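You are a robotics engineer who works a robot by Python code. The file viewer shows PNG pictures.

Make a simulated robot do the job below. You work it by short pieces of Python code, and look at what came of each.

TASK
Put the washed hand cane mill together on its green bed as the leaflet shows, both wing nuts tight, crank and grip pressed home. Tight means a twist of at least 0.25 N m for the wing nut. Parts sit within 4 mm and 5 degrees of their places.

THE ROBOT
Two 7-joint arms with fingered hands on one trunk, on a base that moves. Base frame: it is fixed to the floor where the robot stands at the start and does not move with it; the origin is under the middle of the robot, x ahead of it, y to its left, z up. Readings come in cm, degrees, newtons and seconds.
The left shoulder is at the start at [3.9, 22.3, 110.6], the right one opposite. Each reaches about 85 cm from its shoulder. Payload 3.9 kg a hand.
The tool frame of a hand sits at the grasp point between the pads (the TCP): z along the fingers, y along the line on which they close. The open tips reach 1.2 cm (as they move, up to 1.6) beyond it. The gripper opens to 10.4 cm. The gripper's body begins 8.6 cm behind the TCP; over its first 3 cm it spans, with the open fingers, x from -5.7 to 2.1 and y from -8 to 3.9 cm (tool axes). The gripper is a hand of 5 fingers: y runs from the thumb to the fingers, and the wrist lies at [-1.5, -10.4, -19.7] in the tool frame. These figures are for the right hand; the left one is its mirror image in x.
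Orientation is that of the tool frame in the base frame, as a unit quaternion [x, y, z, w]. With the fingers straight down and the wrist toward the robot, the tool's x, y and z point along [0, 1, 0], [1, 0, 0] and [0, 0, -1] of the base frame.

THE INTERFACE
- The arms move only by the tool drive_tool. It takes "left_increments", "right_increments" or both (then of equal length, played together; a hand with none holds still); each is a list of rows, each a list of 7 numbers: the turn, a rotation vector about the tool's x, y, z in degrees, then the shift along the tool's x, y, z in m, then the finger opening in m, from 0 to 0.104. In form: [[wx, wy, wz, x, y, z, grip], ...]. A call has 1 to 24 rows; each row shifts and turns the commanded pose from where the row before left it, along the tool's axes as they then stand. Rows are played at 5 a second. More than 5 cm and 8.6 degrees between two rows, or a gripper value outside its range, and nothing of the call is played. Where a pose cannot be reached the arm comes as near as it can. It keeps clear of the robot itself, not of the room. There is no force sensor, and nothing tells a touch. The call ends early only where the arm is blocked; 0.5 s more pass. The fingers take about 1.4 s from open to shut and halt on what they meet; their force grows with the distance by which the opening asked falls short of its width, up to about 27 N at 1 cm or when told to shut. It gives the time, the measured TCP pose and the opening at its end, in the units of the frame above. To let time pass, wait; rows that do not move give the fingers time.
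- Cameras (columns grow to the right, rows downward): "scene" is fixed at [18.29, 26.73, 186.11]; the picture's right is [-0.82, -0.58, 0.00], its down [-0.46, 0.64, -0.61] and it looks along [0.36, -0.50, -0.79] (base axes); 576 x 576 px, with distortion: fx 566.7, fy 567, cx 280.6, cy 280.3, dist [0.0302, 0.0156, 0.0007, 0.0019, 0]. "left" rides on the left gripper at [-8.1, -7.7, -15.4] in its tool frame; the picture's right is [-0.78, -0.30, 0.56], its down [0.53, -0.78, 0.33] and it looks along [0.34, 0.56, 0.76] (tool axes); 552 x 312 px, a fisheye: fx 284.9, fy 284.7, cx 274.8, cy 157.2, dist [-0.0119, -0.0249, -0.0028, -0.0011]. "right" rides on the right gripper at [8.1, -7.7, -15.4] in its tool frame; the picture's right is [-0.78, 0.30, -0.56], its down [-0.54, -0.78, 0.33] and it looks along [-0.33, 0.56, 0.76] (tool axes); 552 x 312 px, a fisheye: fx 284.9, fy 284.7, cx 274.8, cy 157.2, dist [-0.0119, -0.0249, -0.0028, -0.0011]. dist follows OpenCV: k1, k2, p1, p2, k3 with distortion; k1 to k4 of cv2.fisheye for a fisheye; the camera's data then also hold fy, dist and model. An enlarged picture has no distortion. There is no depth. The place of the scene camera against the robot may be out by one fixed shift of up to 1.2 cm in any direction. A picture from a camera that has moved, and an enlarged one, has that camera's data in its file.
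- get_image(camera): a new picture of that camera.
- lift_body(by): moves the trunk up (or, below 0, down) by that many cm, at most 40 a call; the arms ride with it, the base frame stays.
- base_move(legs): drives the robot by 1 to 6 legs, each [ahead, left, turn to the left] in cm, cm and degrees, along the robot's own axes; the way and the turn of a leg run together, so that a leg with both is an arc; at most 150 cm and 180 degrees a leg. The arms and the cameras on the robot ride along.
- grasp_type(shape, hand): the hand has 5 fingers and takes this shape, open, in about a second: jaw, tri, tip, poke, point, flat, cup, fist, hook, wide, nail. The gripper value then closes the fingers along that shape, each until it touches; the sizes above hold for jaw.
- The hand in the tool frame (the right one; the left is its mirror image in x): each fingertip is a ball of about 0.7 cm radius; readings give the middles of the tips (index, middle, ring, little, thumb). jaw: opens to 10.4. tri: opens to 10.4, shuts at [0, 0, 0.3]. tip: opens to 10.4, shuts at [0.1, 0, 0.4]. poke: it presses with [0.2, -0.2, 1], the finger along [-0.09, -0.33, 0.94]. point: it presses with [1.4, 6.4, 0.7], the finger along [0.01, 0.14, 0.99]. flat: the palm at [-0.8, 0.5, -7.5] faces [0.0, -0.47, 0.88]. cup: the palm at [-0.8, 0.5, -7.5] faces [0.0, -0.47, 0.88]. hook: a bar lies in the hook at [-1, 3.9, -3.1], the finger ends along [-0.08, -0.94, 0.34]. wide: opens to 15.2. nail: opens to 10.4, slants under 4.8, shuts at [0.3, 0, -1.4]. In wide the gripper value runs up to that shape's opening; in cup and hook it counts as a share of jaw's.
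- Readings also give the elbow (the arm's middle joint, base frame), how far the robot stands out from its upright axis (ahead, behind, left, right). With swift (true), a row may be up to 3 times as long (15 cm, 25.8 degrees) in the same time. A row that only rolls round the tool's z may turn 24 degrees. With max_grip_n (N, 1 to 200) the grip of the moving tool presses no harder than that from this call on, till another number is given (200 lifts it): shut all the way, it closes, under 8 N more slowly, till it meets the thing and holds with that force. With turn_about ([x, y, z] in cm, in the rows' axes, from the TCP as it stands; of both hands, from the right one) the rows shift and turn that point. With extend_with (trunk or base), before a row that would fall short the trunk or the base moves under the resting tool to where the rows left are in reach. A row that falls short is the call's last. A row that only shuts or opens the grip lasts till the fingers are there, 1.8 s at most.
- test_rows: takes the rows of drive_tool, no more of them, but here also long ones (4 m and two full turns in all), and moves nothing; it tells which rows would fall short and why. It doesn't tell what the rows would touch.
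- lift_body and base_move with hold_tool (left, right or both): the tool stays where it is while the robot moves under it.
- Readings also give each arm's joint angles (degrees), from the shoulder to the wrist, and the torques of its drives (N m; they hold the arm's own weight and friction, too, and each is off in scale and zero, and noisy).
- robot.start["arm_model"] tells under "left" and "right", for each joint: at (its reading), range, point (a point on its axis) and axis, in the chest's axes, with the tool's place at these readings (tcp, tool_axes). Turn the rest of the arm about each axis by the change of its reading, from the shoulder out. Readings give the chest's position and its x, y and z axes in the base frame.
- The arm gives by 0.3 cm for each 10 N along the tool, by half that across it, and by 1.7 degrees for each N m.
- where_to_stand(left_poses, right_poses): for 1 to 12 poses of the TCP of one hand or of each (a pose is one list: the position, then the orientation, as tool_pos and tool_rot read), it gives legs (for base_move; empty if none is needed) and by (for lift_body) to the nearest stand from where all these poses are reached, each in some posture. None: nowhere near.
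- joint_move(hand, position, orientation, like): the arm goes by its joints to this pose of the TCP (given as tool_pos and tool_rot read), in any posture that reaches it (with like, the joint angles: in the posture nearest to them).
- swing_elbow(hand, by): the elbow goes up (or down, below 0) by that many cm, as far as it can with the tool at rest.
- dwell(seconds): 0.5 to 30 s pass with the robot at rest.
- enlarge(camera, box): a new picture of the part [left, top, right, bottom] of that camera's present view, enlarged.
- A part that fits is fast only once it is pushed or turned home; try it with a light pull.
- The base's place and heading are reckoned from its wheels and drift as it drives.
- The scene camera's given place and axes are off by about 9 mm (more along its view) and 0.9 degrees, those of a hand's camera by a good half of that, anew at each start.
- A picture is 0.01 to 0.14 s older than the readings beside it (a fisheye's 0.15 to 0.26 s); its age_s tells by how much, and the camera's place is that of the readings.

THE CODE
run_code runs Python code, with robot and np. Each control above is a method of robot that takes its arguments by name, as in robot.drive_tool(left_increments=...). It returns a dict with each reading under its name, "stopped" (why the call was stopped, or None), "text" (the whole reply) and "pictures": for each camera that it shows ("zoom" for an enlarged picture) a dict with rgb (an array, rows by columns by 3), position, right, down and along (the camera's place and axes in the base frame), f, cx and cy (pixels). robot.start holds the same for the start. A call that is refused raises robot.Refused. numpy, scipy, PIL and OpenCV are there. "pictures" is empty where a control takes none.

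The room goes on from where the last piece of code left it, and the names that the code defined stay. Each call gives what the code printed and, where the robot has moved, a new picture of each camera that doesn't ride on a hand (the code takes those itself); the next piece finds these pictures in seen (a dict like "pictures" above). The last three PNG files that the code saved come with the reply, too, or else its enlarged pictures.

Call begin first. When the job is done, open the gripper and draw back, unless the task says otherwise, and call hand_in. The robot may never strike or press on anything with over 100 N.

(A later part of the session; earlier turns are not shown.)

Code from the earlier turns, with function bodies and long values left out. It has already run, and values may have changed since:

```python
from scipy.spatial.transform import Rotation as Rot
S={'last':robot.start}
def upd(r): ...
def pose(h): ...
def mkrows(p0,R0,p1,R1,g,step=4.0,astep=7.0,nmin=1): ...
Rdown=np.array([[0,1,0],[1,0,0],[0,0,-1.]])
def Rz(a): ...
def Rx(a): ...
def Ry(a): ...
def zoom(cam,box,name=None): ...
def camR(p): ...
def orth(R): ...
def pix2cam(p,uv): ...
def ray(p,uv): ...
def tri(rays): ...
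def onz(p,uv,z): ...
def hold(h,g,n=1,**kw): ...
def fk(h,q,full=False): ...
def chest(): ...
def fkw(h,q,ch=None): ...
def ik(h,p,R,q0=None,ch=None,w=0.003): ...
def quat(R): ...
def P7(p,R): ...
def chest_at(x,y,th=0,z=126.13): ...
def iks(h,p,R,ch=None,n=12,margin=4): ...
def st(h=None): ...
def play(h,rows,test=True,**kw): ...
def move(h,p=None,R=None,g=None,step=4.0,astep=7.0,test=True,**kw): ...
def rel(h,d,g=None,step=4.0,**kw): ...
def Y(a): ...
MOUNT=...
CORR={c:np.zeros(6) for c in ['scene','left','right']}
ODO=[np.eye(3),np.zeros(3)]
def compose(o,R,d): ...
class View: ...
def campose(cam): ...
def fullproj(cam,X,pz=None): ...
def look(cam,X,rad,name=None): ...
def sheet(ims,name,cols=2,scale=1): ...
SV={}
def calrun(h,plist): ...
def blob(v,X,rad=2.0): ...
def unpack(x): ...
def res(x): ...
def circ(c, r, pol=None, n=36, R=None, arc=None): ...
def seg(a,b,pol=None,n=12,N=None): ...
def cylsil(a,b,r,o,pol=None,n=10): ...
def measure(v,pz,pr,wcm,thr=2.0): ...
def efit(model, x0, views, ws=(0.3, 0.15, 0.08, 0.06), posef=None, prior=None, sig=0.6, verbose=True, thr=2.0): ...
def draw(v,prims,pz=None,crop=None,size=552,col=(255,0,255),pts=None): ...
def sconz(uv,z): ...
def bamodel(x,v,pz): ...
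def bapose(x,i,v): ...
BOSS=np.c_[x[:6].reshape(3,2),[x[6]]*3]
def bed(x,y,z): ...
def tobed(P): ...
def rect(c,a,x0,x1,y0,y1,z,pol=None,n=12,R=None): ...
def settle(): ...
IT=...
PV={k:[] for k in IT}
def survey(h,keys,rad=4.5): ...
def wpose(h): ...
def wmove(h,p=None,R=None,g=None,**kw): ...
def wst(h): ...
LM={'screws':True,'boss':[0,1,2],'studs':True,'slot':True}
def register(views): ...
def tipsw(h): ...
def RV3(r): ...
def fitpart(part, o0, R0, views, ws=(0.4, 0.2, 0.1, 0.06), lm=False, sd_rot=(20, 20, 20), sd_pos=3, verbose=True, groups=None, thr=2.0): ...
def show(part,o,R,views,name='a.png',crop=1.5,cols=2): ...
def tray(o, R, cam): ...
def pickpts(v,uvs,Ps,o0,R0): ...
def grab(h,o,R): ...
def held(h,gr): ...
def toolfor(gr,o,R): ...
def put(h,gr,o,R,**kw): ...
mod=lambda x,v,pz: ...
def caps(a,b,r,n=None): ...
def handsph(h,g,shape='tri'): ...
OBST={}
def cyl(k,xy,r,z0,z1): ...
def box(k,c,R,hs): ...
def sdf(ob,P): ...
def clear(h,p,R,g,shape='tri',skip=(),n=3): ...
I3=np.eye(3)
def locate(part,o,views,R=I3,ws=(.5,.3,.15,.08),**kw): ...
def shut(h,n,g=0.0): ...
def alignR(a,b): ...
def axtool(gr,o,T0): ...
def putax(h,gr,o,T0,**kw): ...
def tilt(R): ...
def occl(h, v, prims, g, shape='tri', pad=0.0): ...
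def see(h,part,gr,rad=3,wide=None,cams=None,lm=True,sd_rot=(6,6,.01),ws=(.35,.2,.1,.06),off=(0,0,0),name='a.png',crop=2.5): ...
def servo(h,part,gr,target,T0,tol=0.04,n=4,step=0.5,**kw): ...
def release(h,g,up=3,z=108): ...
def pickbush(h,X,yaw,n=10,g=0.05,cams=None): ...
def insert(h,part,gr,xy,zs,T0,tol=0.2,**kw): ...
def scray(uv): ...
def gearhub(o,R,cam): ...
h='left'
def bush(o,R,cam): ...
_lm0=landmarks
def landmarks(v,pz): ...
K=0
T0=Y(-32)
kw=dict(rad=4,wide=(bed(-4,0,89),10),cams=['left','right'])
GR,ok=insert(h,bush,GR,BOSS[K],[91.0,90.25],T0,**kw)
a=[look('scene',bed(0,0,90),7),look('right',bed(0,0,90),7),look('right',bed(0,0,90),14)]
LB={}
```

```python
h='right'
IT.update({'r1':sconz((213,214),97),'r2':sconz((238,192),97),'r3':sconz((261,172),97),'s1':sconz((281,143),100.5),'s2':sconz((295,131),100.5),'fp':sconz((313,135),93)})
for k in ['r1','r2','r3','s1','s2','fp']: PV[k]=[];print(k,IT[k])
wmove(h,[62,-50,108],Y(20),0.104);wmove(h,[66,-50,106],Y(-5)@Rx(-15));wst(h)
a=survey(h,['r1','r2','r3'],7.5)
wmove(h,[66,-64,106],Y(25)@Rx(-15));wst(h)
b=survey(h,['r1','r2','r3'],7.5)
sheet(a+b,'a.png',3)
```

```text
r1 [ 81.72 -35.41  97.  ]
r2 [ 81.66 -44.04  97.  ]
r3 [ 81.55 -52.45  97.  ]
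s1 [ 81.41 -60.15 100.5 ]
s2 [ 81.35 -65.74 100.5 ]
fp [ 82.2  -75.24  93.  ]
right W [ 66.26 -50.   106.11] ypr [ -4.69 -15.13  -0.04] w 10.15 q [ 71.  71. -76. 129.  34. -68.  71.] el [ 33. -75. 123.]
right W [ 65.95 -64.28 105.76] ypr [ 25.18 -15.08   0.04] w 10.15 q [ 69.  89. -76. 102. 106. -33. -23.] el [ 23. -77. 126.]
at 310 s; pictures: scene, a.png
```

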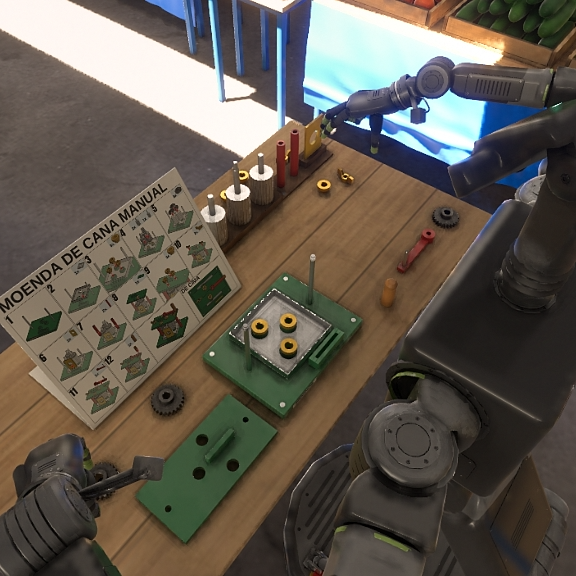

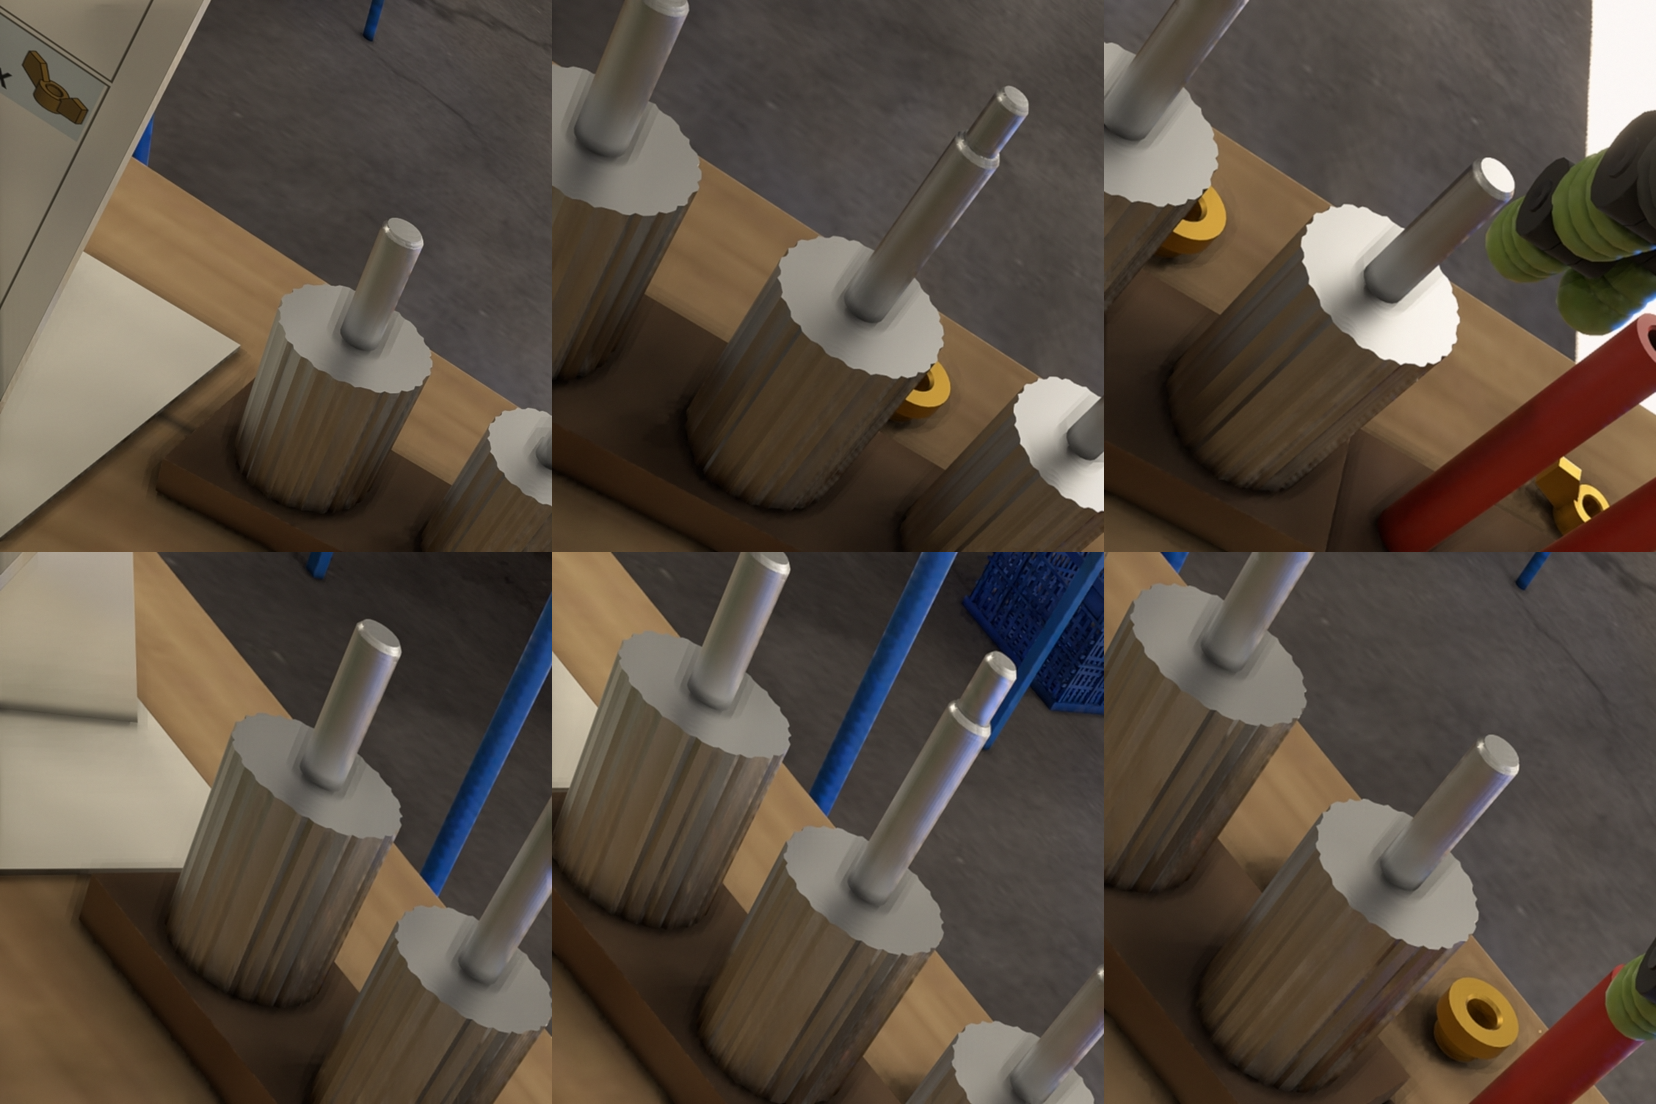

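```python
def efitd(model,x0,views,ws,**kw):
    n=len(x0);cams=sorted(set((v.cam,v.t) for v in views));gi=[cams.index((v.cam,v.t)) for v in views]
    sg=np.array([[.08]*6 if c!='scene' else [.04,.04,.04,.015,.015,.015] for c,_ in cams])
    x=efit(lambda x,v,pz:model(x[:n],v,pz),np.r_[x0,np.zeros(6*len(cams))],views,ws,lambda x,i,v:v.pose(x[n+6*gi[i]:n+6+6*gi[i]]),lambda x:(x[n:].reshape(-1,6)/sg).ravel(),**kw)
    for i,v in enumerate(views): v.d=x[n+6*gi[i]:n+6+6*gi[i]].copy()
    return x[:n]
ims=[]
for k,sv,tp in [('r1','r1',[(402,233),(377,636-552)]),('r2','r2',[(1012-552,100),(999-552,664-552)]),('r3','r2',[(1493-1104,176),(1498-1104,751-552)])]:
    vs=PV[k][:2]+[SV[sv]]
    X,e_=tri([v.ray(uv) for v,uv in zip(vs,tp)]);print(k,'top',X,e_)
    mod=lambda x,v,pz:[circ(x[:3],x[3],('B',1),60)]
    x=efitd(mod,[*IT[k],2.8],vs,(.8,.5,.3,.15,.1));print(x)
    mod2=lambda y,v,pz:[circ(y[:3],x[3],('B',1),60)]+cylsil([y[0],y[1],y[2]+.7],[y[0],y[1],y[2]+3.8],y[3],pz[0],None,12)+[circ([y[0],y[1],y[4]],x[3],('L',1),60,arc='near'),circ([y[0],y[1],y[5]],y[6],None,24)]
    y=efitd(mod2,[*x[:3],.7,x[2]-8,X[2],.58 if k!='r2' else .4],vs,(.3,.15,.1));print(y);IT[k]=y[:3]
    ims+=[draw(v,mod2(y,v,v.pose()),crop=1.1) for v in vs[1:]]
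sheet(ims,'a.png',3)
```

```text
r1 top [ 82.39 -35.88 101.45] [0.04253291249918945, 0.04253291249919493]
fit n 155 inl 0.80 med px 0.51
[ 82.39 -35.95  96.32   2.74]
fit n 365 inl 0.79 med px 0.26
[ 82.44 -35.93  96.27   0.69  88.41 101.57   0.57]
r2 top [ 82.15 -44.36 105.03] [0.03422176312548958, 0.034221763125491016]
fit n 165 inl 0.76 med px 0.52
[ 82.16 -44.44  96.33   2.75]
fit n 366 inl 0.75 med px 0.39
[ 82.24 -44.44  96.25   0.7   88.32 104.97   0.51]
r3 top [ 81.93 -52.82 101.5 ] [0.057935798513119384, 0.057935798513099074]
fit n 166 inl 0.71 med px 0.53
[ 81.94 -52.94  96.32   2.74]
fit n 377 inl 0.76 med px 0.31
[ 81.99 -52.93  96.27   0.7   88.39 101.57   0.57]
at 310 s; pictures: a.png
```

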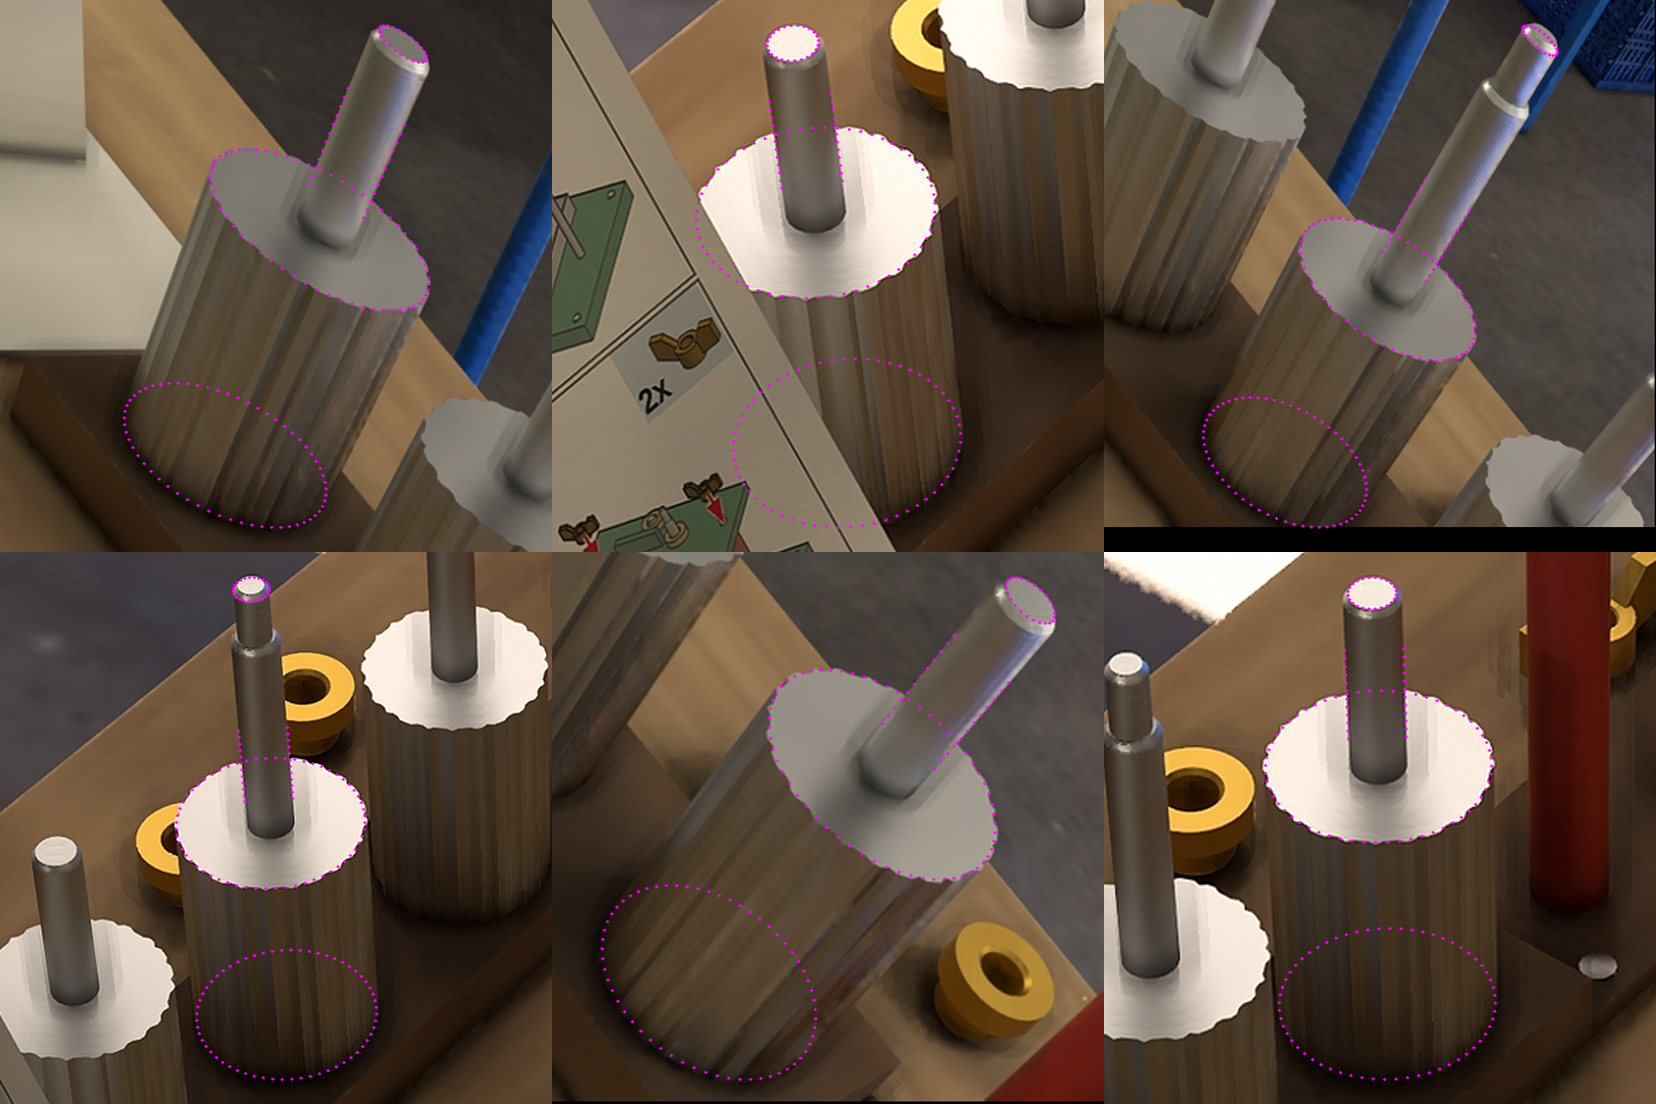

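```python
def camat(h,p,R): return compose(np.array(p,float)+R@MOUNT[h][0],R@MOUNT[h][1],CORR[h])
for k,top in [('r1',101.6),('r2',105.1),('r3',101.6)]: cyl(k,IT[k],2.8,88,96.3);cyl(k+'s',IT[k],.7,96,top)
cyl('s1',[81.8,-60.5],.9,86,100.5);cyl('s2',[81.7,-66],.9,86,100.5)
for p,a,rx in [([56,10,97],-70,0),([56,10,97],-70,-15),([58,8,99],-75,-20),([58,8,99],-60,-20)]:
    R=Y(a)@Rx(rx);pz=camat('left',p,R);print(p,a,rx,pz[0],fullproj('left',np.array([bed(0,0,90),bed(0,0,103)]),pz).ravel(),clear('left',p,R,2,n=1))
h='right'
print(clear(h,[*IT['r1'][:2],99.8],Y(10),3.5,skip=['r1s']))
```

```text
[56, 10, 97] -70 0 [ 45.59  14.47 112.54] [303.39 -10.15 251.86 -71.4 ] [(14.8, 'leaflet', (4.0, 2.0, -4.0))]
[56, 10, 97] -70 -15 [ 44.31  18.   110.  ] [334.39  30.02 285.51 -32.37] [(15.4, 'leaflet', (4.0, 2.0, -4.0))]
[58, 8, 99] -75 -20 [ 46.77  18.04 110.95] [346.93  59.92 299.08  -3.28] [(14.7, 'leaflet', (4.0, 2.0, -4.0))]
[58, 8, 99] -60 -20 [ 44.55  14.79 110.95] [392.53  42.31 346.67 -29.3 ] [(14.8, 'leaflet', (4.0, 2.0, -4.0))]
[(2.4, 'r1', (0.0, -2.0, 0.0)), (3.0, 'r2s', (-4.0, -1.0, -5.0)), (4.1, 'leaflet', (0.0, 2.0, -9.0))]
at 310 s; pictures: none, as the robot has not moved
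```

```python
def aim(h,cpos,target,R0,pix=None):
    pix=pix or ((350,120) if h=='left' else (200,120))
    d=pix2cam(dict(f=284.9,fy=284.7,cx=274.8,cy=157.2,dist=[-0.0119,-0.0249,-0.0028,-0.0011],model='fisheye'),pix)[0]
    t=np.array(target,float)-cpos;t/=np.linalg.norm(t)
    R=alignR(R0@MOUNT[h][1]@d,t)@R0;return np.array(cpos,float)-R@MOUNT[h][0],R
def odo(p,R): return ODO[0].T@(np.array(p,float)-ODO[1]),ODO[0].T@R
for cp,a in [([50,16,108],-70),([56,16,106],-80),([60,14,106],-90)]:
    p,R=aim('left',cp,bed(0,0,96),Y(a));print(p,Rot.from_matrix(R@Rdown.T).as_euler('ZYX',degrees=True),clear('left',p,R,2,n=2),ik('left',*odo(p,R)))
```

```text
[ 58.72   1.06 100.06] [-77.45 -39.37 -10.13] [(12.1, 'stud0', (-1.0, 3.0, -1.0)), (13.7, 'leaflet', (4.0, -0.0, -4.0))] (array([ 48.43,  68.86, -68.46,  90.59, 159.32, -61.94, -94.85]), np.float64(0.006531003036036548))
[62.43 -0.45 98.92] [-87.1  -42.03  -9.01] [(9.5, 'leaflet', (4.0, -0.0, -4.0)), (12.2, 'stud0', (-1.0, 2.0, 0.0))] (array([ 48.81,  54.47, -61.41,  73.16, 151.69, -77.3 , -93.79]), np.float64(0.006025618585755211))
[64.75 -3.06 99.03] [-95.9  -41.57  -5.88] [(6.7, 'leaflet', (2.0, -10.0, -20.0)), (11.4, 'stud0', (-1.0, 3.0, -1.0))] (array([ 53.35,  45.28, -60.84,  63.81, 146.3 , -84.74, -94.29]), np.float64(0.0069711071256046055))
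at 310 s; pictures: none, as the robot has not moved
```

```python
OBSL=aim('left',[50,18,108],bed(0,0,96),Y(-65))
wmove('left',[57,12,106],Y(-60),0.02);wmove('left',*OBSL);wst('left')
wmove(h,[68,-48,110],Y(10),0.036)
X=IT['r1'].copy()
wmove(h,[X[0],X[1],106],Y(10));settle();wst(h)
def roller(o,R,cam,drive=False,low=True):   # origin: middle of the body's top face
    z=R[:,2];top=8.75 if drive else 5.28
    pr=[circ(o,2.745,None,72,R)]+cylsil(o+z*.5,o+z*(top-(2.2 if drive else .5)),.7,cam,None,12)+[circ(o+z*top,.39 if drive else .57,None,24,R),circ(o-z*8,2.745,None,72,R,arc='near')]
    pr+=cylsil(o-z*.5,o-z*7.5,2.76,cam,None,12)
    return pr
a=[look(h,X,6),look('scene',X,6)];o,R=locate(roller,X,a,ws=(.3,.15,.1),sd_rot=(1,1,.01))
vl=look('left',bed(0,0,95),12)
sheet([draw(v,roller(o,R,v.pose()[0]),crop=1.2) for v in a]+[draw(vl,landmarks(vl,vl.pose()))],'a.png',3)
```

```text
left W [ 58.58   3.2  100.01] ypr [-74.16 -39.09 -14.26] w 2.04 q [ 54.  70. -76.  87. 164. -66. -96.] el [ 32.  31. 119.]
right W [ 82.39 -35.78 105.9 ] ypr [10.03  0.01 -0.16] w 3.63 q [ 82.  31. -78.  78.  59. -66.  39.] el [ 50. -59. 123.]
fit n 305 inl 0.72 med px 0.52
 part [ 82.26 -35.79  96.6 ] ypr [ 0.   -0.18 -0.32] sd [0.05 0.05 0.05 0.05 0.05 0.01]
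at 318 s; pictures: scene, a.png
```

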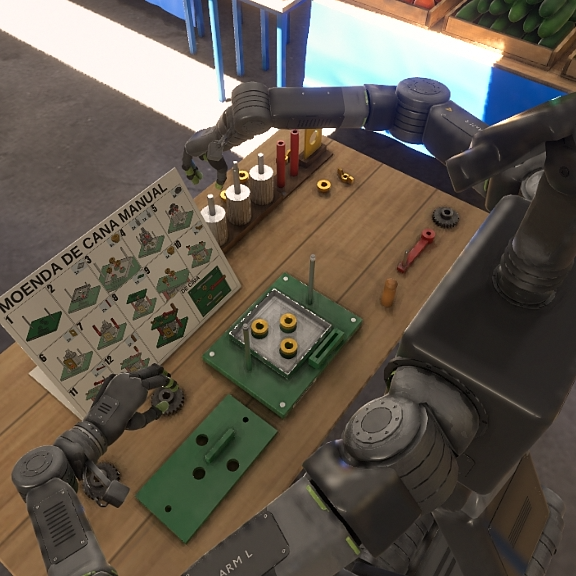

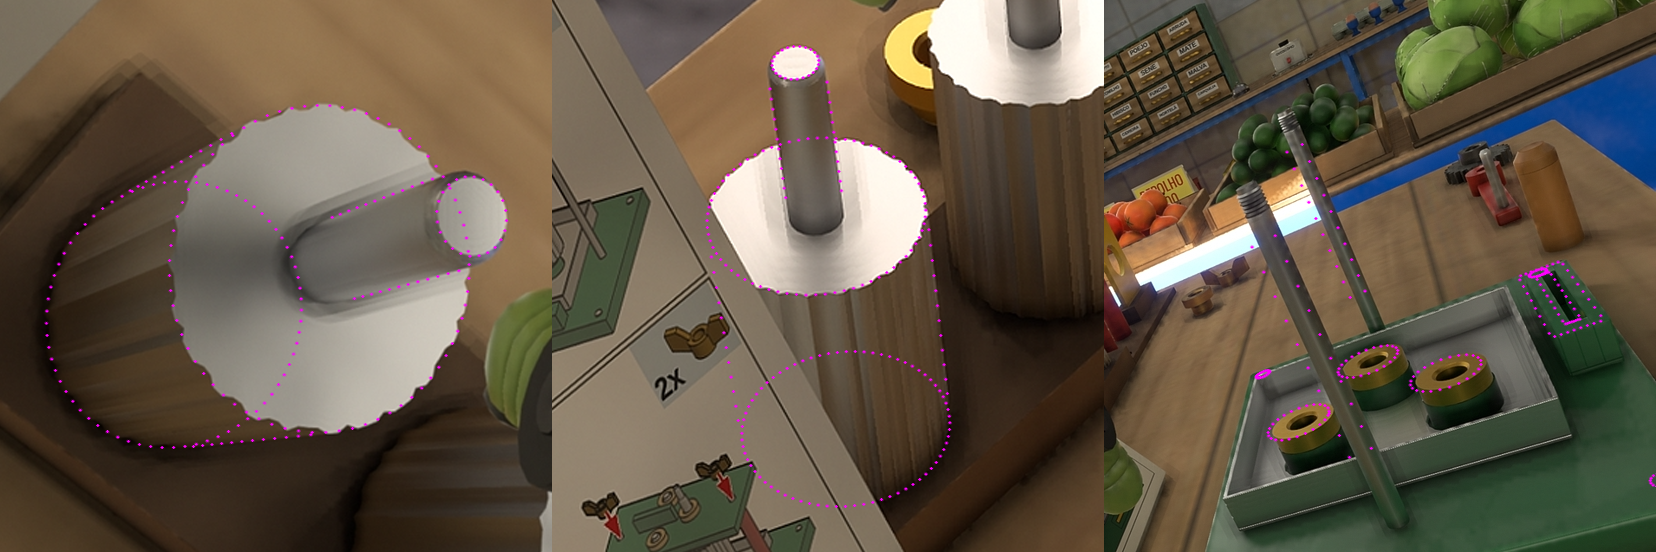

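```python
wmove(h,[o[0],o[1],102.5],Y(10),step=1.0);wmove(h,[o[0],o[1],100.0],Y(10),step=0.7);wst(h)
shut(h,27)
tq0=np.array(S['last']['right_joint torques'])
rel(h,[0,0,1.0],step=0.3);settle()
p,T=wpose(h)
GR=see(h,roller,(np.array([0,0,3.4]),T.T),rad=6,lm=False,ws=(.5,.3,.15,.1),crop=1.2,off=(0,0,-1));print(tq0,S['last']['right_joint torques'],S['last']['right_fingertips'])
```

```text
right W [ 82.21 -35.78 100.  ] ypr [10.03  0.01 -0.16] w 3.63 q [ 76.  31. -79.  78.  54. -61.  41.] el [ 50. -59. 120.]
grip 0.38 [[0.75, 0.16, 0.27], [-0.9, 1.46, 0.38], [-2.54, -0.67, -6.16], [-3.55, -0.63, -6.72], [0.04, -0.74, 0.22]]
n 173 inl 0.42 bed [ 27.85 -11.5   97.14] tilt [-1.78 -1.5 ] sd [0.05 0.05 0.06] in hand [-0.2   0.16  3.94] dev [ 0.1   0.01 -0.03  0.02  0.04  0.01]
[16.99  0.72  9.55  1.35 -0.52  0.49  0.07] [15.93, 0.07, 9.24, 1.01, -0.34, 0.65, -0.07] [[0.9, -0.02, 0.31], [-1.02, -0.51, -0.43], [-2.59, -0.38, -6.53], [-3.72, -0.51, -6.99], [0.06, 1.28, -0.54]]
at 326 s; pictures: scene, a.png
```

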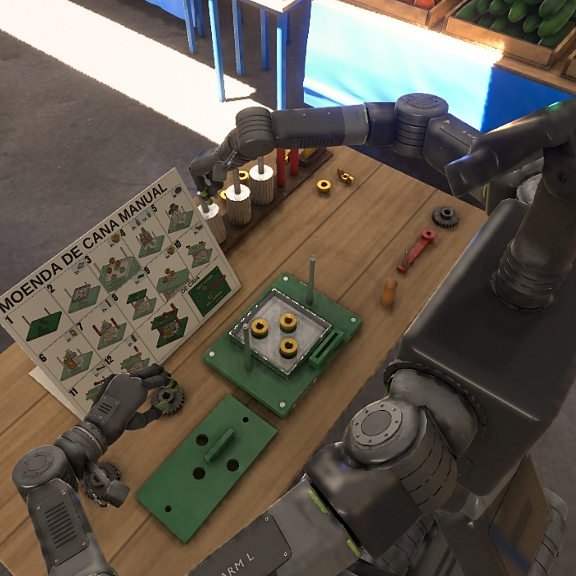

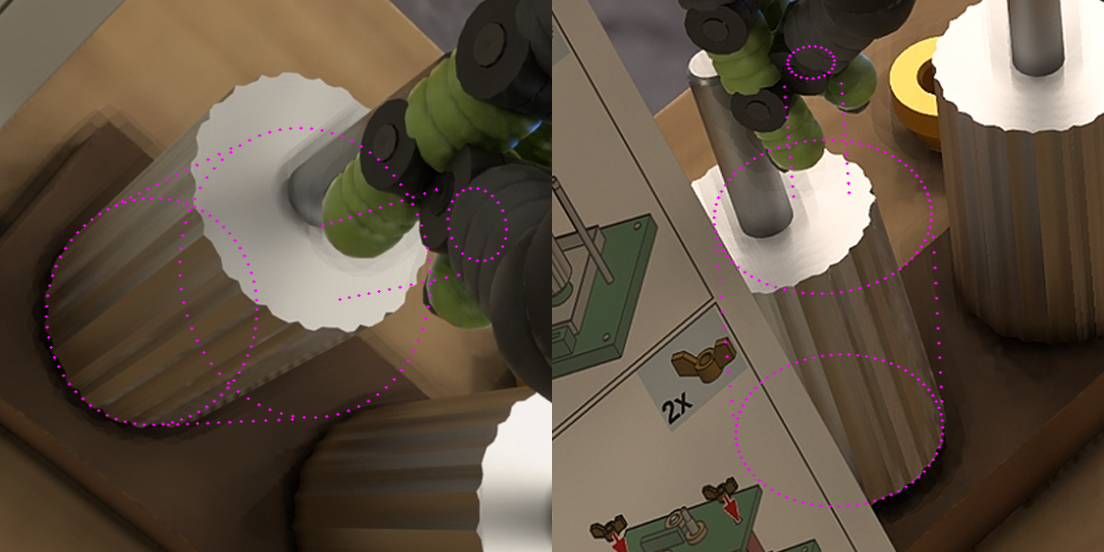

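```python
a=see.views
Xt,e_=tri([a[0].ray((0,0)),a[1].ray((0,0))])
sheet(a,'b.png')
o0=np.array([83.6,-35.2,96.9]);R0=alignR(np.array([0,0,1.]),np.array([1.4,.5,8])/np.linalg.norm([1.4,.5,8]))
o,R=fitpart(roller,o0,R0,a,ws=(.9,.6,.3,.15,.1),sd_rot=(10,10,.01));print(tilt(R),o-8*R[:,2],o+5.28*R[:,2]);wst(h);print(tipsw(h))
show(roller,o,R,a,crop=1.3)
```

```text
fit n 254 inl 0.69 med px 0.48
 part [ 83.61 -35.32  96.87] ypr [-0.27  8.96 -3.32] sd [0.05 0.05 0.05 0.05 0.06 0.01]
[8.93 3.28] [ 82.36 -35.77  88.98] [ 84.43 -35.01 102.08]
right W [ 82.09 -35.85 101.08] ypr [ 9.95 -0.28  0.38] w 0.03 q [ 77.  31. -78.  78.  55. -62.  41.] el [ 49. -60. 120.]
[[ 81.92 -34.96 100.78]
 [ 81.76 -36.94 101.5 ]
 [ 82.14 -38.51 107.59]
 [ 82.21 -39.65 108.04]
 [ 83.34 -35.57 101.63]]
at 326 s; pictures: b.png, a.png
```

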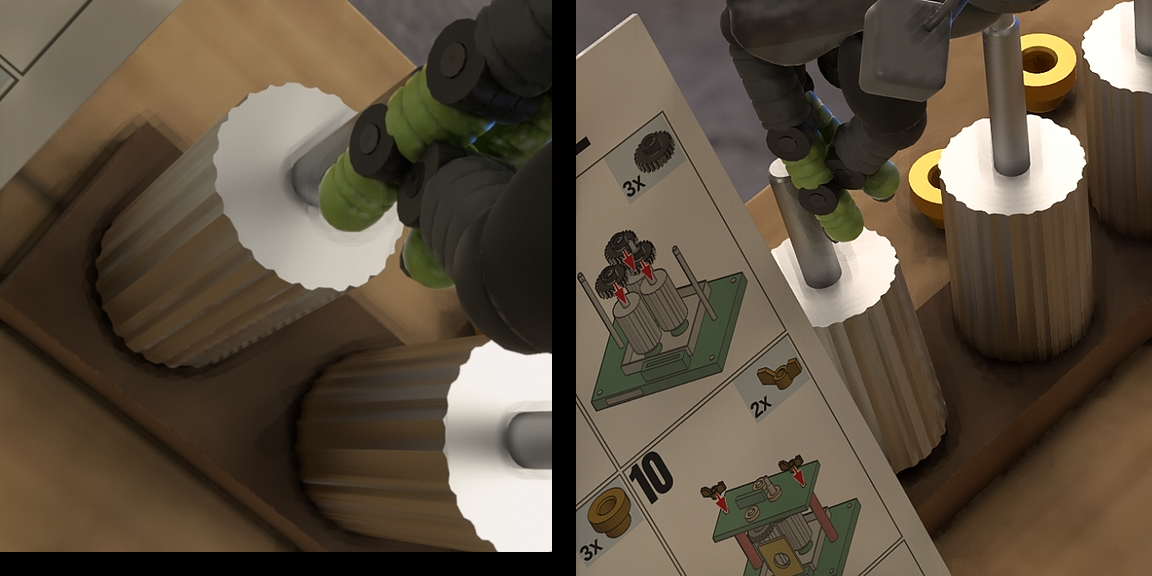

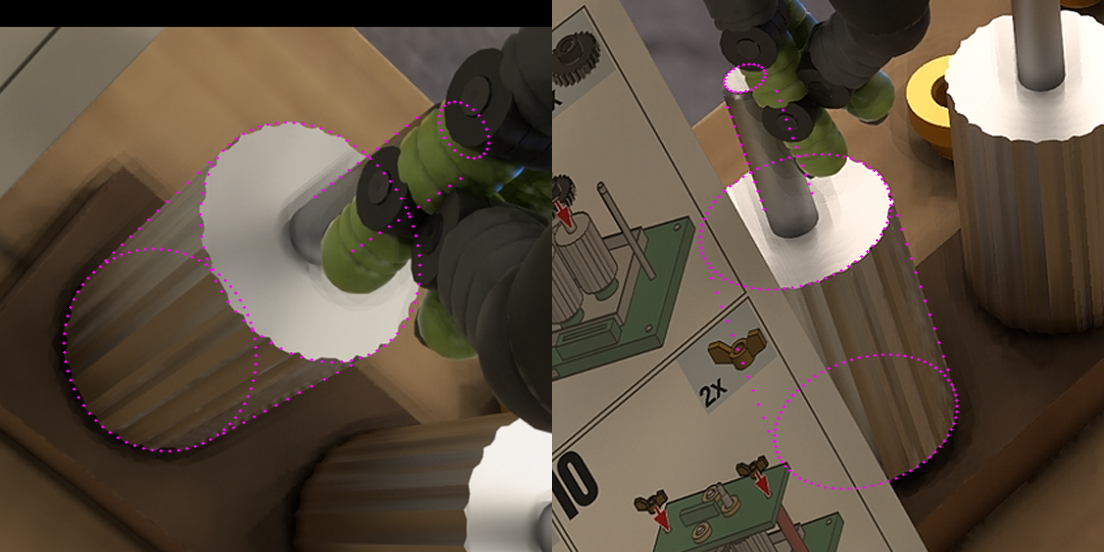

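```python
rel(h,[-2.4,-0.8,0],step=0.15)
rel(h,[-1.5,-0.3,0],step=0.4);settle()
a=[look(h,X,6),look('scene',X,6)];o,R=fitpart(roller,np.array([82.3,-35.8,96.55]),I3,a,ws=(.6,.3,.15,.1),sd_rot=(10,10,.01));print(tilt(R))
show(roller,o,R,a,crop=1.5)
```

```text
fit n 284 inl 0.63 med px 0.53
 part [ 82.39 -35.73  96.48] ypr [ 0.   -0.43 -0.17] sd [0.05 0.05 0.05 0.05 0.06 0.01]
[-0.43  0.17]
at 331 s; pictures: scene, a.png
```

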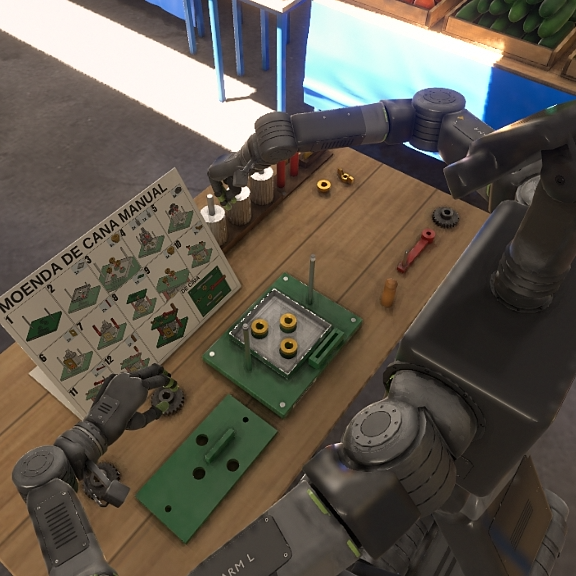

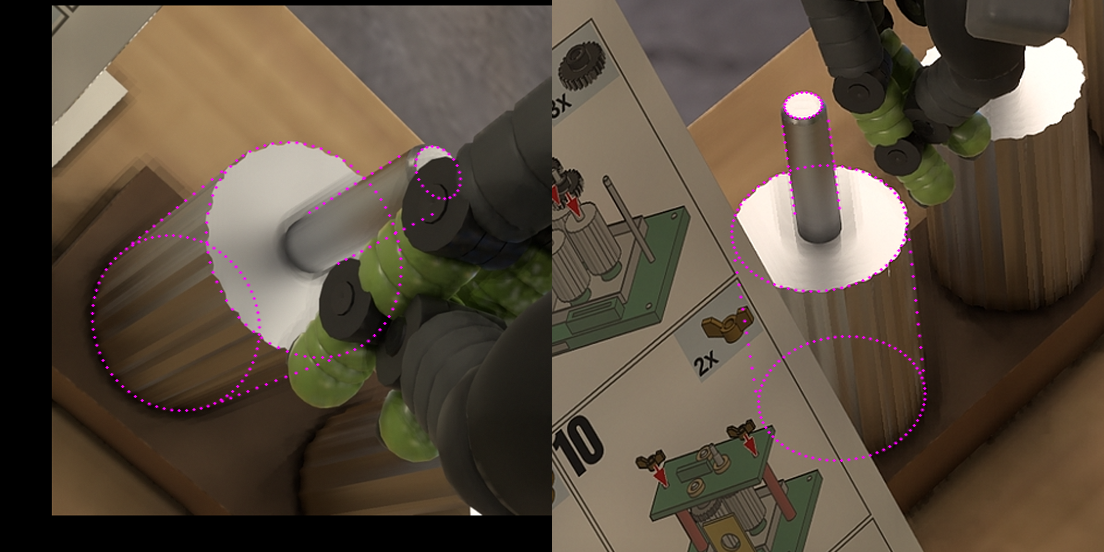

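```python
rel(h,[-1,0,7],step=1.5);hold(h,0.075,3);print(S['last']['right_fingertips'])
saved=dict(OBST)
def setrollers(ks):
    for k in range(3):
        OBST.pop('R%d'%k,None);OBST.pop('R%ds'%k,None)
        if k in ks: cyl('R%d'%k,BOSS[k],2.8,90,98.3);cyl('R%ds'%k,BOSS[k],.7,98,107.1 if k==2 else 103.6)
def best(k,placed,tl):
    setrollers(placed);out=[]
    for yaw in range(-30,135,10):
        c=min(clear(h,[*BOSS[k][:2],97.7+dz],Y(yaw)@Ry(tl),6.6,n=1)[0] for dz in (0,2,4))
        out.append('%d:%.1f%s'%(yaw,c[0],c[1][-3:]))
    print(k,placed,tl,' '.join(out))
print((Y(0)@Ry(18))[:,2])
for k,pl,tl in [(1,[],0),(0,[],0),(0,[1],0),(1,[0],0),(2,[0,1],18),(2,[0,1],-18),(2,[],18),(2,[1],18),(2,[0],18),(1,[2],0),(0,[2],0),(0,[1,2],0),(1,[0,2],0)]: best(k,pl,tl)
setrollers([])
```

```text
[[0.93, 4.39, 0.49], [-0.91, 4.5, 0.34], [-2.47, -0.65, -5.56], [-3.57, -0.82, -6.18], [0.03, -4.57, 0.31]]
[ 0.    0.31 -0.95]
1 [] 0 -30:3.6ud0 -20:4.3ud0 -10:5.0ud0 0:5.7ud0 10:6.4ud0 20:7.0ud0 30:6.6ud0 40:6.2ud0 50:5.6ud0 60:4.8ud0 70:3.9ud0 80:3.0ud0 90:2.3ud0 100:1.9ud0 110:1.8ud0 120:1.8ud0 130:1.8ud0
0 [] 0 -30:6.8ud1 -20:6.6ud0 -10:6.2ud0 0:5.5ud0 10:4.7ud0 20:3.8ud0 30:3.0ud0 40:2.3ud0 50:1.9ud0 60:1.8ud0 70:1.8ud0 80:1.8ud0 90:2.3ud0 100:3.0ud0 110:2.8ud0 120:2.6ud0 130:2.6ud0
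0 [1] 0 -30:-0.5R1 -20:-0.8R1 -10:-0.9R1 0:-0.8R1 10:-0.9R1 20:-0.7R1 30:-0.3R1 40:0.5R1 50:1.2R1s 60:1.1R1s 70:1.4R1s 80:1.8R1s 90:1.9R1s 100:1.9R1s 110:2.1R1s 120:2.5R1s 130:1.9R1
1 [0] 0 -30:0.4R0 -20:-0.2R0 -10:-0.6R0 0:-0.7R0 10:-0.5R0 20:-0.0R0 30:0.6R0 40:1.4R0 50:2.2R0 60:2.9R0 70:3.6R0 80:3.0ud0 90:2.3ud0 100:1.9ud0 110:1.8ud0 120:1.8ud0 130:1.1R0
2 [0, 1] 18 -30:-0.9R0 -20:-0.5ud1 -10:-0.2ud1 0:0.1R1 10:-0.6R1 20:-1.2R1 30:-1.5R1 40:-1.5R1 50:-1.7R1 60:-1.7R1 70:-1.7R1 80:-1.4R1 90:-0.8R0 100:-1.4R0 110:-1.5R0 120:-1.5R0 130:-1.7R0
2 [0, 1] -18 -30:-1.0R0 -20:-0.7R0s -10:-0.2R0s 0:0.1R1 10:-0.8R1 20:-1.4R1 30:-1.7R1 40:-1.7R1 50:-1.7R1 60:-1.5R1 70:-1.5R1 80:-1.2R1 90:-1.0R0 100:-1.5R0 110:-1.7R0 120:-1.7R0 130:-1.6R0
2 [] 18 -30:-0.3ud1 -20:-0.5ud1 -10:-0.2ud1 0:0.4ud1 10:0.7ud1 20:1.2ud1 30:2.1ud1 40:1.6ud1 50:1.1ud1 60:0.8ud1 70:0.7ud1 80:1.0ud1 90:1.1ud1 100:1.6ud1 110:2.3ud1 120:3.1ud1 130:3.8ud1
2 [1] 18 -30:-0.3ud1 -20:-0.5ud1 -10:-0.2ud1 0:0.1R1 10:-0.6R1 20:-1.2R1 30:-1.5R1 40:-1.5R1 50:-1.7R1 60:-1.7R1 70:-1.7R1 80:-1.4R1 90:-0.8R1 100:-0.1R1s 110:-0.9R1s 120:-1.2R1s 130:-0.5R1s
2 [0] 18 -30:-0.9R0 -20:-0.5ud1 -10:-0.2ud1 0:0.4ud1 10:0.7ud1 20:1.2ud1 30:2.1ud1 40:1.6ud1 50:1.1ud1 60:0.8ud1 70:0.5R0 80:-0.2R0 90:-0.8R0 100:-1.4R0 110:-1.5R0 120:-1.5R0 130:-1.7R0
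1 [2] 0 -30:0.1R2s -20:0.2R2s -10:0.4R2s 0:0.6R2s 10:0.2R2 20:-0.5R2 30:-1.2R2 40:-1.5R2 50:-1.7R2 60:-1.5R2 70:-1.2R2 80:-0.6R2 90:0.2R2 100:0.9R2 110:1.6R2 120:1.8ud0 130:1.8ud0
0 [2] 0 -30:-1.5R2 -20:-1.1R2 -10:-0.3R2 0:-0.9R2s 10:-1.0R2s 20:-0.6R2s 30:-0.3R2s 40:-0.0R2s 50:0.1R2s 60:0.3R2s 70:0.5R2s 80:0.6R2s 90:-0.1R2 100:-0.7R2 110:-1.2R2 120:-1.6R2 130:-1.6R2
0 [1, 2] 0 -30:-1.5R2 -20:-1.1R2 -10:-0.9R1 0:-0.9R2s 10:-1.0R2s 20:-0.7R1 30:-0.3R1 40:-0.0R2s 50:0.1R2s 60:0.3R2s 70:0.5R2s 80:0.6R2s 90:-0.1R2 100:-0.7R2 110:-1.2R2 120:-1.6R2 130:-1.6R2
1 [0, 2] 0 -30:0.1R2s -20:-0.2R0 -10:-0.6R0 0:-0.7R0 10:-0.5R0 20:-0.5R2 30:-1.2R2 40:-1.5R2 50:-1.7R2 60:-1.5R2 70:-1.2R2 80:-0.6R2 90:0.2R2 100:0.9R2 110:1.6R2 120:1.8ud0 130:1.1R0
at 334 s; pictures: scene
```

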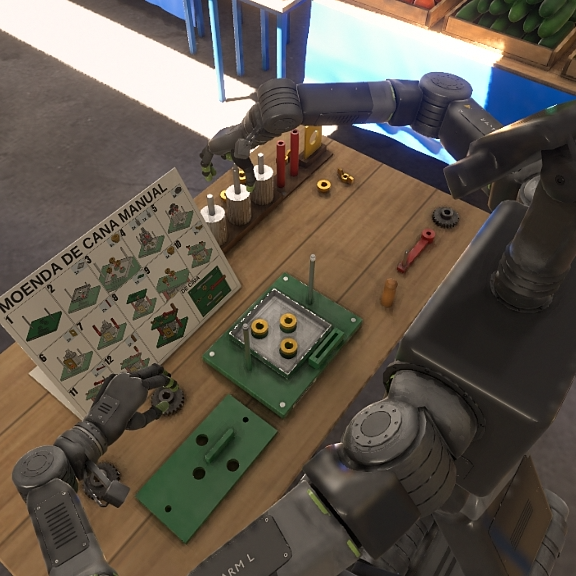

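```python
X=IT['r3'].copy()
for yaw in (-10,0,10,20): print(yaw,clear(h,[*X[:2],95.8],Y(yaw),7.3,skip=['r3']))
T0=Y(8)
wmove(h,[78,-36.5,111],T0,0.075);wmove(h,[X[0],X[1],111],T0);wmove(h,[X[0],X[1],104],T0);settle()
a=[look(h,X,6),look('scene',X,6)];o,R=locate(roller,X+[0,0,.2],a,ws=(.4,.25,.15,.1),sd_rot=(1,1,.01))
show(roller,o,R,a,crop=1.3)
```

```text
-10 [(1.1, 'r3s', (-3.0, 0.0, -4.0)), (1.8, 's1', (-4.0, 1.0, -4.0)), (5.3, 'r2', (0.0, -4.0, 0.0))]
0 [(1.1, 'r3s', (-3.0, 0.0, -4.0)), (1.9, 's1', (-4.0, -0.0, -4.0)), (5.1, 'r2', (1.0, 4.0, 0.0))]
10 [(1.1, 'r3s', (-3.0, 0.0, -4.0)), (1.9, 's1', (-4.0, -0.0, -5.0)), (4.3, 'r2', (1.0, 4.0, 0.0))]
20 [(1.1, 'r3s', (-3.0, 0.0, -4.0)), (2.2, 's1', (-4.0, -0.0, -5.0)), (3.5, 'r2', (1.0, 4.0, 0.0))]
fit n 321 inl 0.78 med px 0.53
 part [ 81.81 -52.73  96.55] ypr [ 0.   -0.2  -0.28] sd [0.05 0.05 0.05 0.05 0.05 0.01]
at 338 s; pictures: scene, a.png
```

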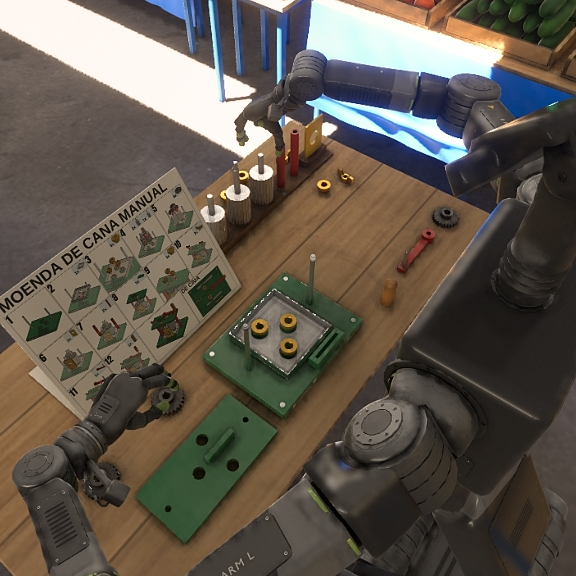

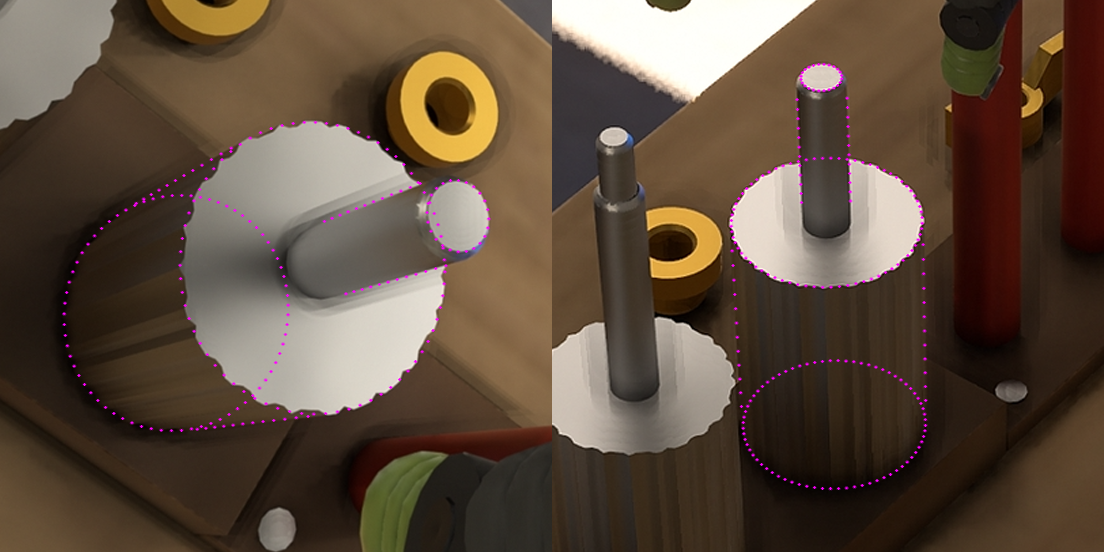

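```python
wmove(h,[o[0],o[1],98.5],T0,step=1.2);wmove(h,[o[0],o[1],o[2]-0.9],T0,step=0.7);wst(h)
shut(h,20);r=settle();print(r['right_fingertips'])
rel(h,[0,0,1.0],step=0.3);settle()
p,T=wpose(h)
GR=see(h,roller,(np.array([0,0,-.9]),T.T),rad=6,lm=False,ws=(.5,.3,.15,.1),crop=1.2,off=(0,0,-1));print(S['last']['right_fingertips'])
```

```text
right W [ 81.67 -53.    95.74] ypr [ 7.83  0.26 -0.23] w 7.37 q [ 71.  47. -77.  73.  64. -50.  22.] el [ 44. -66. 119.]
grip 4.89 [[0.84, 3.37, 0.41], [-0.82, 3.39, 0.24], [-2.56, -0.73, -5.85], [-3.65, -0.82, -6.5], [0.0, -3.01, 0.32]]
[[0.89, 3.33, 0.42], [-0.86, 3.35, 0.4], [-2.47, -0.65, -6.32], [-3.65, -0.63, -6.92], [0.0, -3.01, 0.32]]
n 308 inl 0.77 bed [ 27.75 -28.32  97.38] tilt [ 0.03 -0.29] sd [0.04 0.05 0.05] in hand [ 0.12 -0.1  -0.6 ] dev [ 0.08 -0.03 -0.06 -0.04  0.01 -0.03]
[[0.89, 3.33, 0.42], [-0.86, 3.35, 0.4], [-2.37, -0.49, -6.56], [-3.68, -0.62, -7.01], [0.0, -3.01, 0.32]]
at 346 s; pictures: scene, a.png
```

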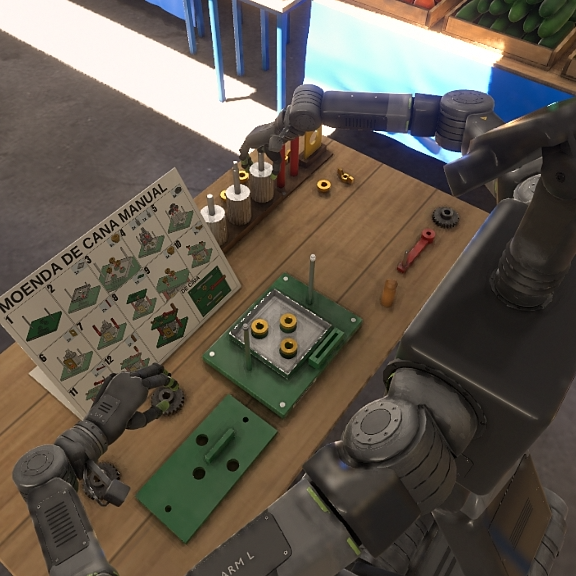

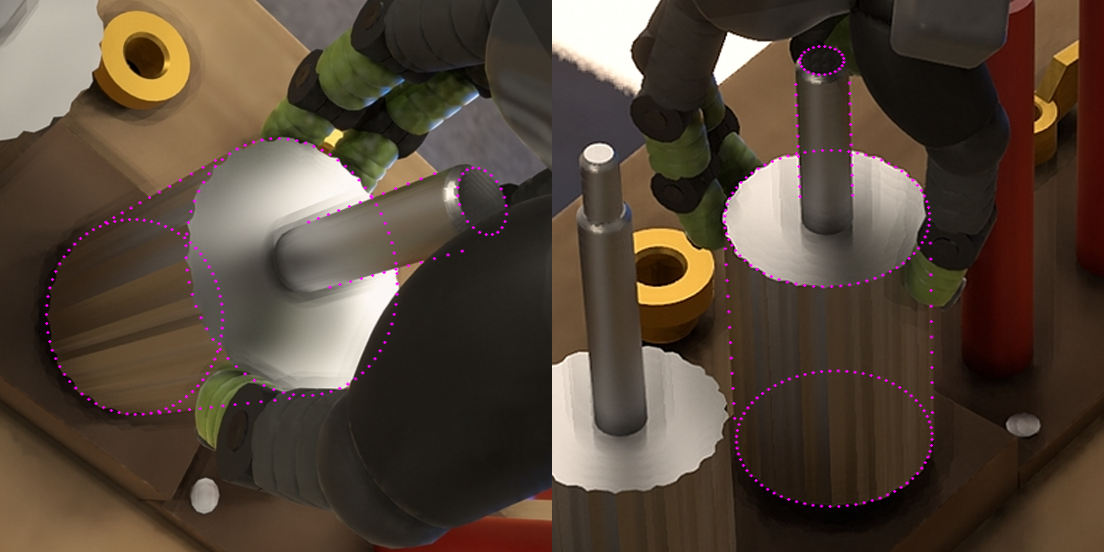

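```python
rel(h,[0,0,4],step=0.8)
OBST.pop('r3');OBST.pop('r3s')
wmove(h,[70,-52,104],Y(15),step=2);wmove(h,[64,-46,115],Y(35),step=2.5)
K=0;T0=Y(25)
putax(h,GR,[*LB[K][:2],115.5],Y(40),step=2.5);wst(h)
putax(h,GR,[*LB[K][:2],110],T0,step=2)
putax(h,GR,[*LB[K][:2],102.5],T0,step=1.5);wst(h)
def fitpart(part,o0,R0,views,ws=(.4,.2,.1,.06),lm=False,sd_rot=(20,20,20),sd_pos=3,verbose=True,groups=None,thr=2.0):
    cams=sorted(set((v.cam,v.t) for v in views));gi=[cams.index((v.cam,v.t)) for v in views]
    sg=np.array([[.12,.12,.12,.1,.1,.1] if c!='scene' else [.04,.04,.04,.015,.015,.015] for c,_ in cams])
    pf=lambda x,i,v:v.pose(x[6+6*gi[i]:12+6*gi[i]])
    def mod(x,v,pz):
        pr=part(o0+x[:3],RV3(x[3:6])@R0,pz[0]) if not getattr(v,'lmonly',False) else []
        return pr+(landmarks(v,pz) if lm else [])
    pri=lambda x:np.r_[x[:3]/sd_pos,x[3:6]/np.array(sd_rot),(x[6:].reshape(-1,6)/sg).ravel()]
    x=efit(mod,np.zeros(6+6*len(cams)),views,ws,pf,pri,verbose=verbose,thr=thr)
    for i,v in enumerate(views): v.d=x[6+6*gi[i]:12+6*gi[i]].copy()
    o,R=o0+x[:3],RV3(x[3:6])@R0
    if verbose: print(' part',o,'ypr',Rot.from_matrix(R).as_euler('ZYX',degrees=True),'sd',efit.sd[:6])
    return o,R
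kw=dict(rad=8,wide=(bed(-2,0,90),11),cams=['right','left','scene'],off=(0,0,-3),crop=1.4)
GR=see(h,roller,GR,ws=(.4,.25,.15,.1),**kw)
o,R=see.pose;vl=look('left',o-[0,0,9.5],3);vl.d=see.views[1].d
sheet([draw(vl,landmarks(vl,vl.pose())+cylsil(o-R[:,2]*8.5,o-R[:,2]*10,.7,vl.pose()[0])+[circ(o-R[:,2]*10,.57)])]+[draw(v,landmarks(v,v.pose())) for v in see.views[3:]],'b.png',3)
```

```text
right W [ 51.22 -21.62 114.69] ypr [40.06  0.68 -0.44] w 0.0 q [ 95.  29. -74. 133.  72. -84.  64.] el [ 50. -59. 129.]
right W [ 51.18 -21.68 101.67] ypr [24.62  0.23 -0.28] w 0.0 q [ 81.  25. -92. 136.  43. -89.  85.] el [ 51. -57. 121.]
n 1153 inl 0.80 bed [ -3.83   2.08 102.34] tilt [-0.2  -0.19] sd [0.   0.01 0.01] in hand [ 0.18 -0.08 -0.65] dev [ 0.21  0.05 -0.01 -0.03 -0.22  0.05]
at 359 s; pictures: scene, a.png, b.png
```

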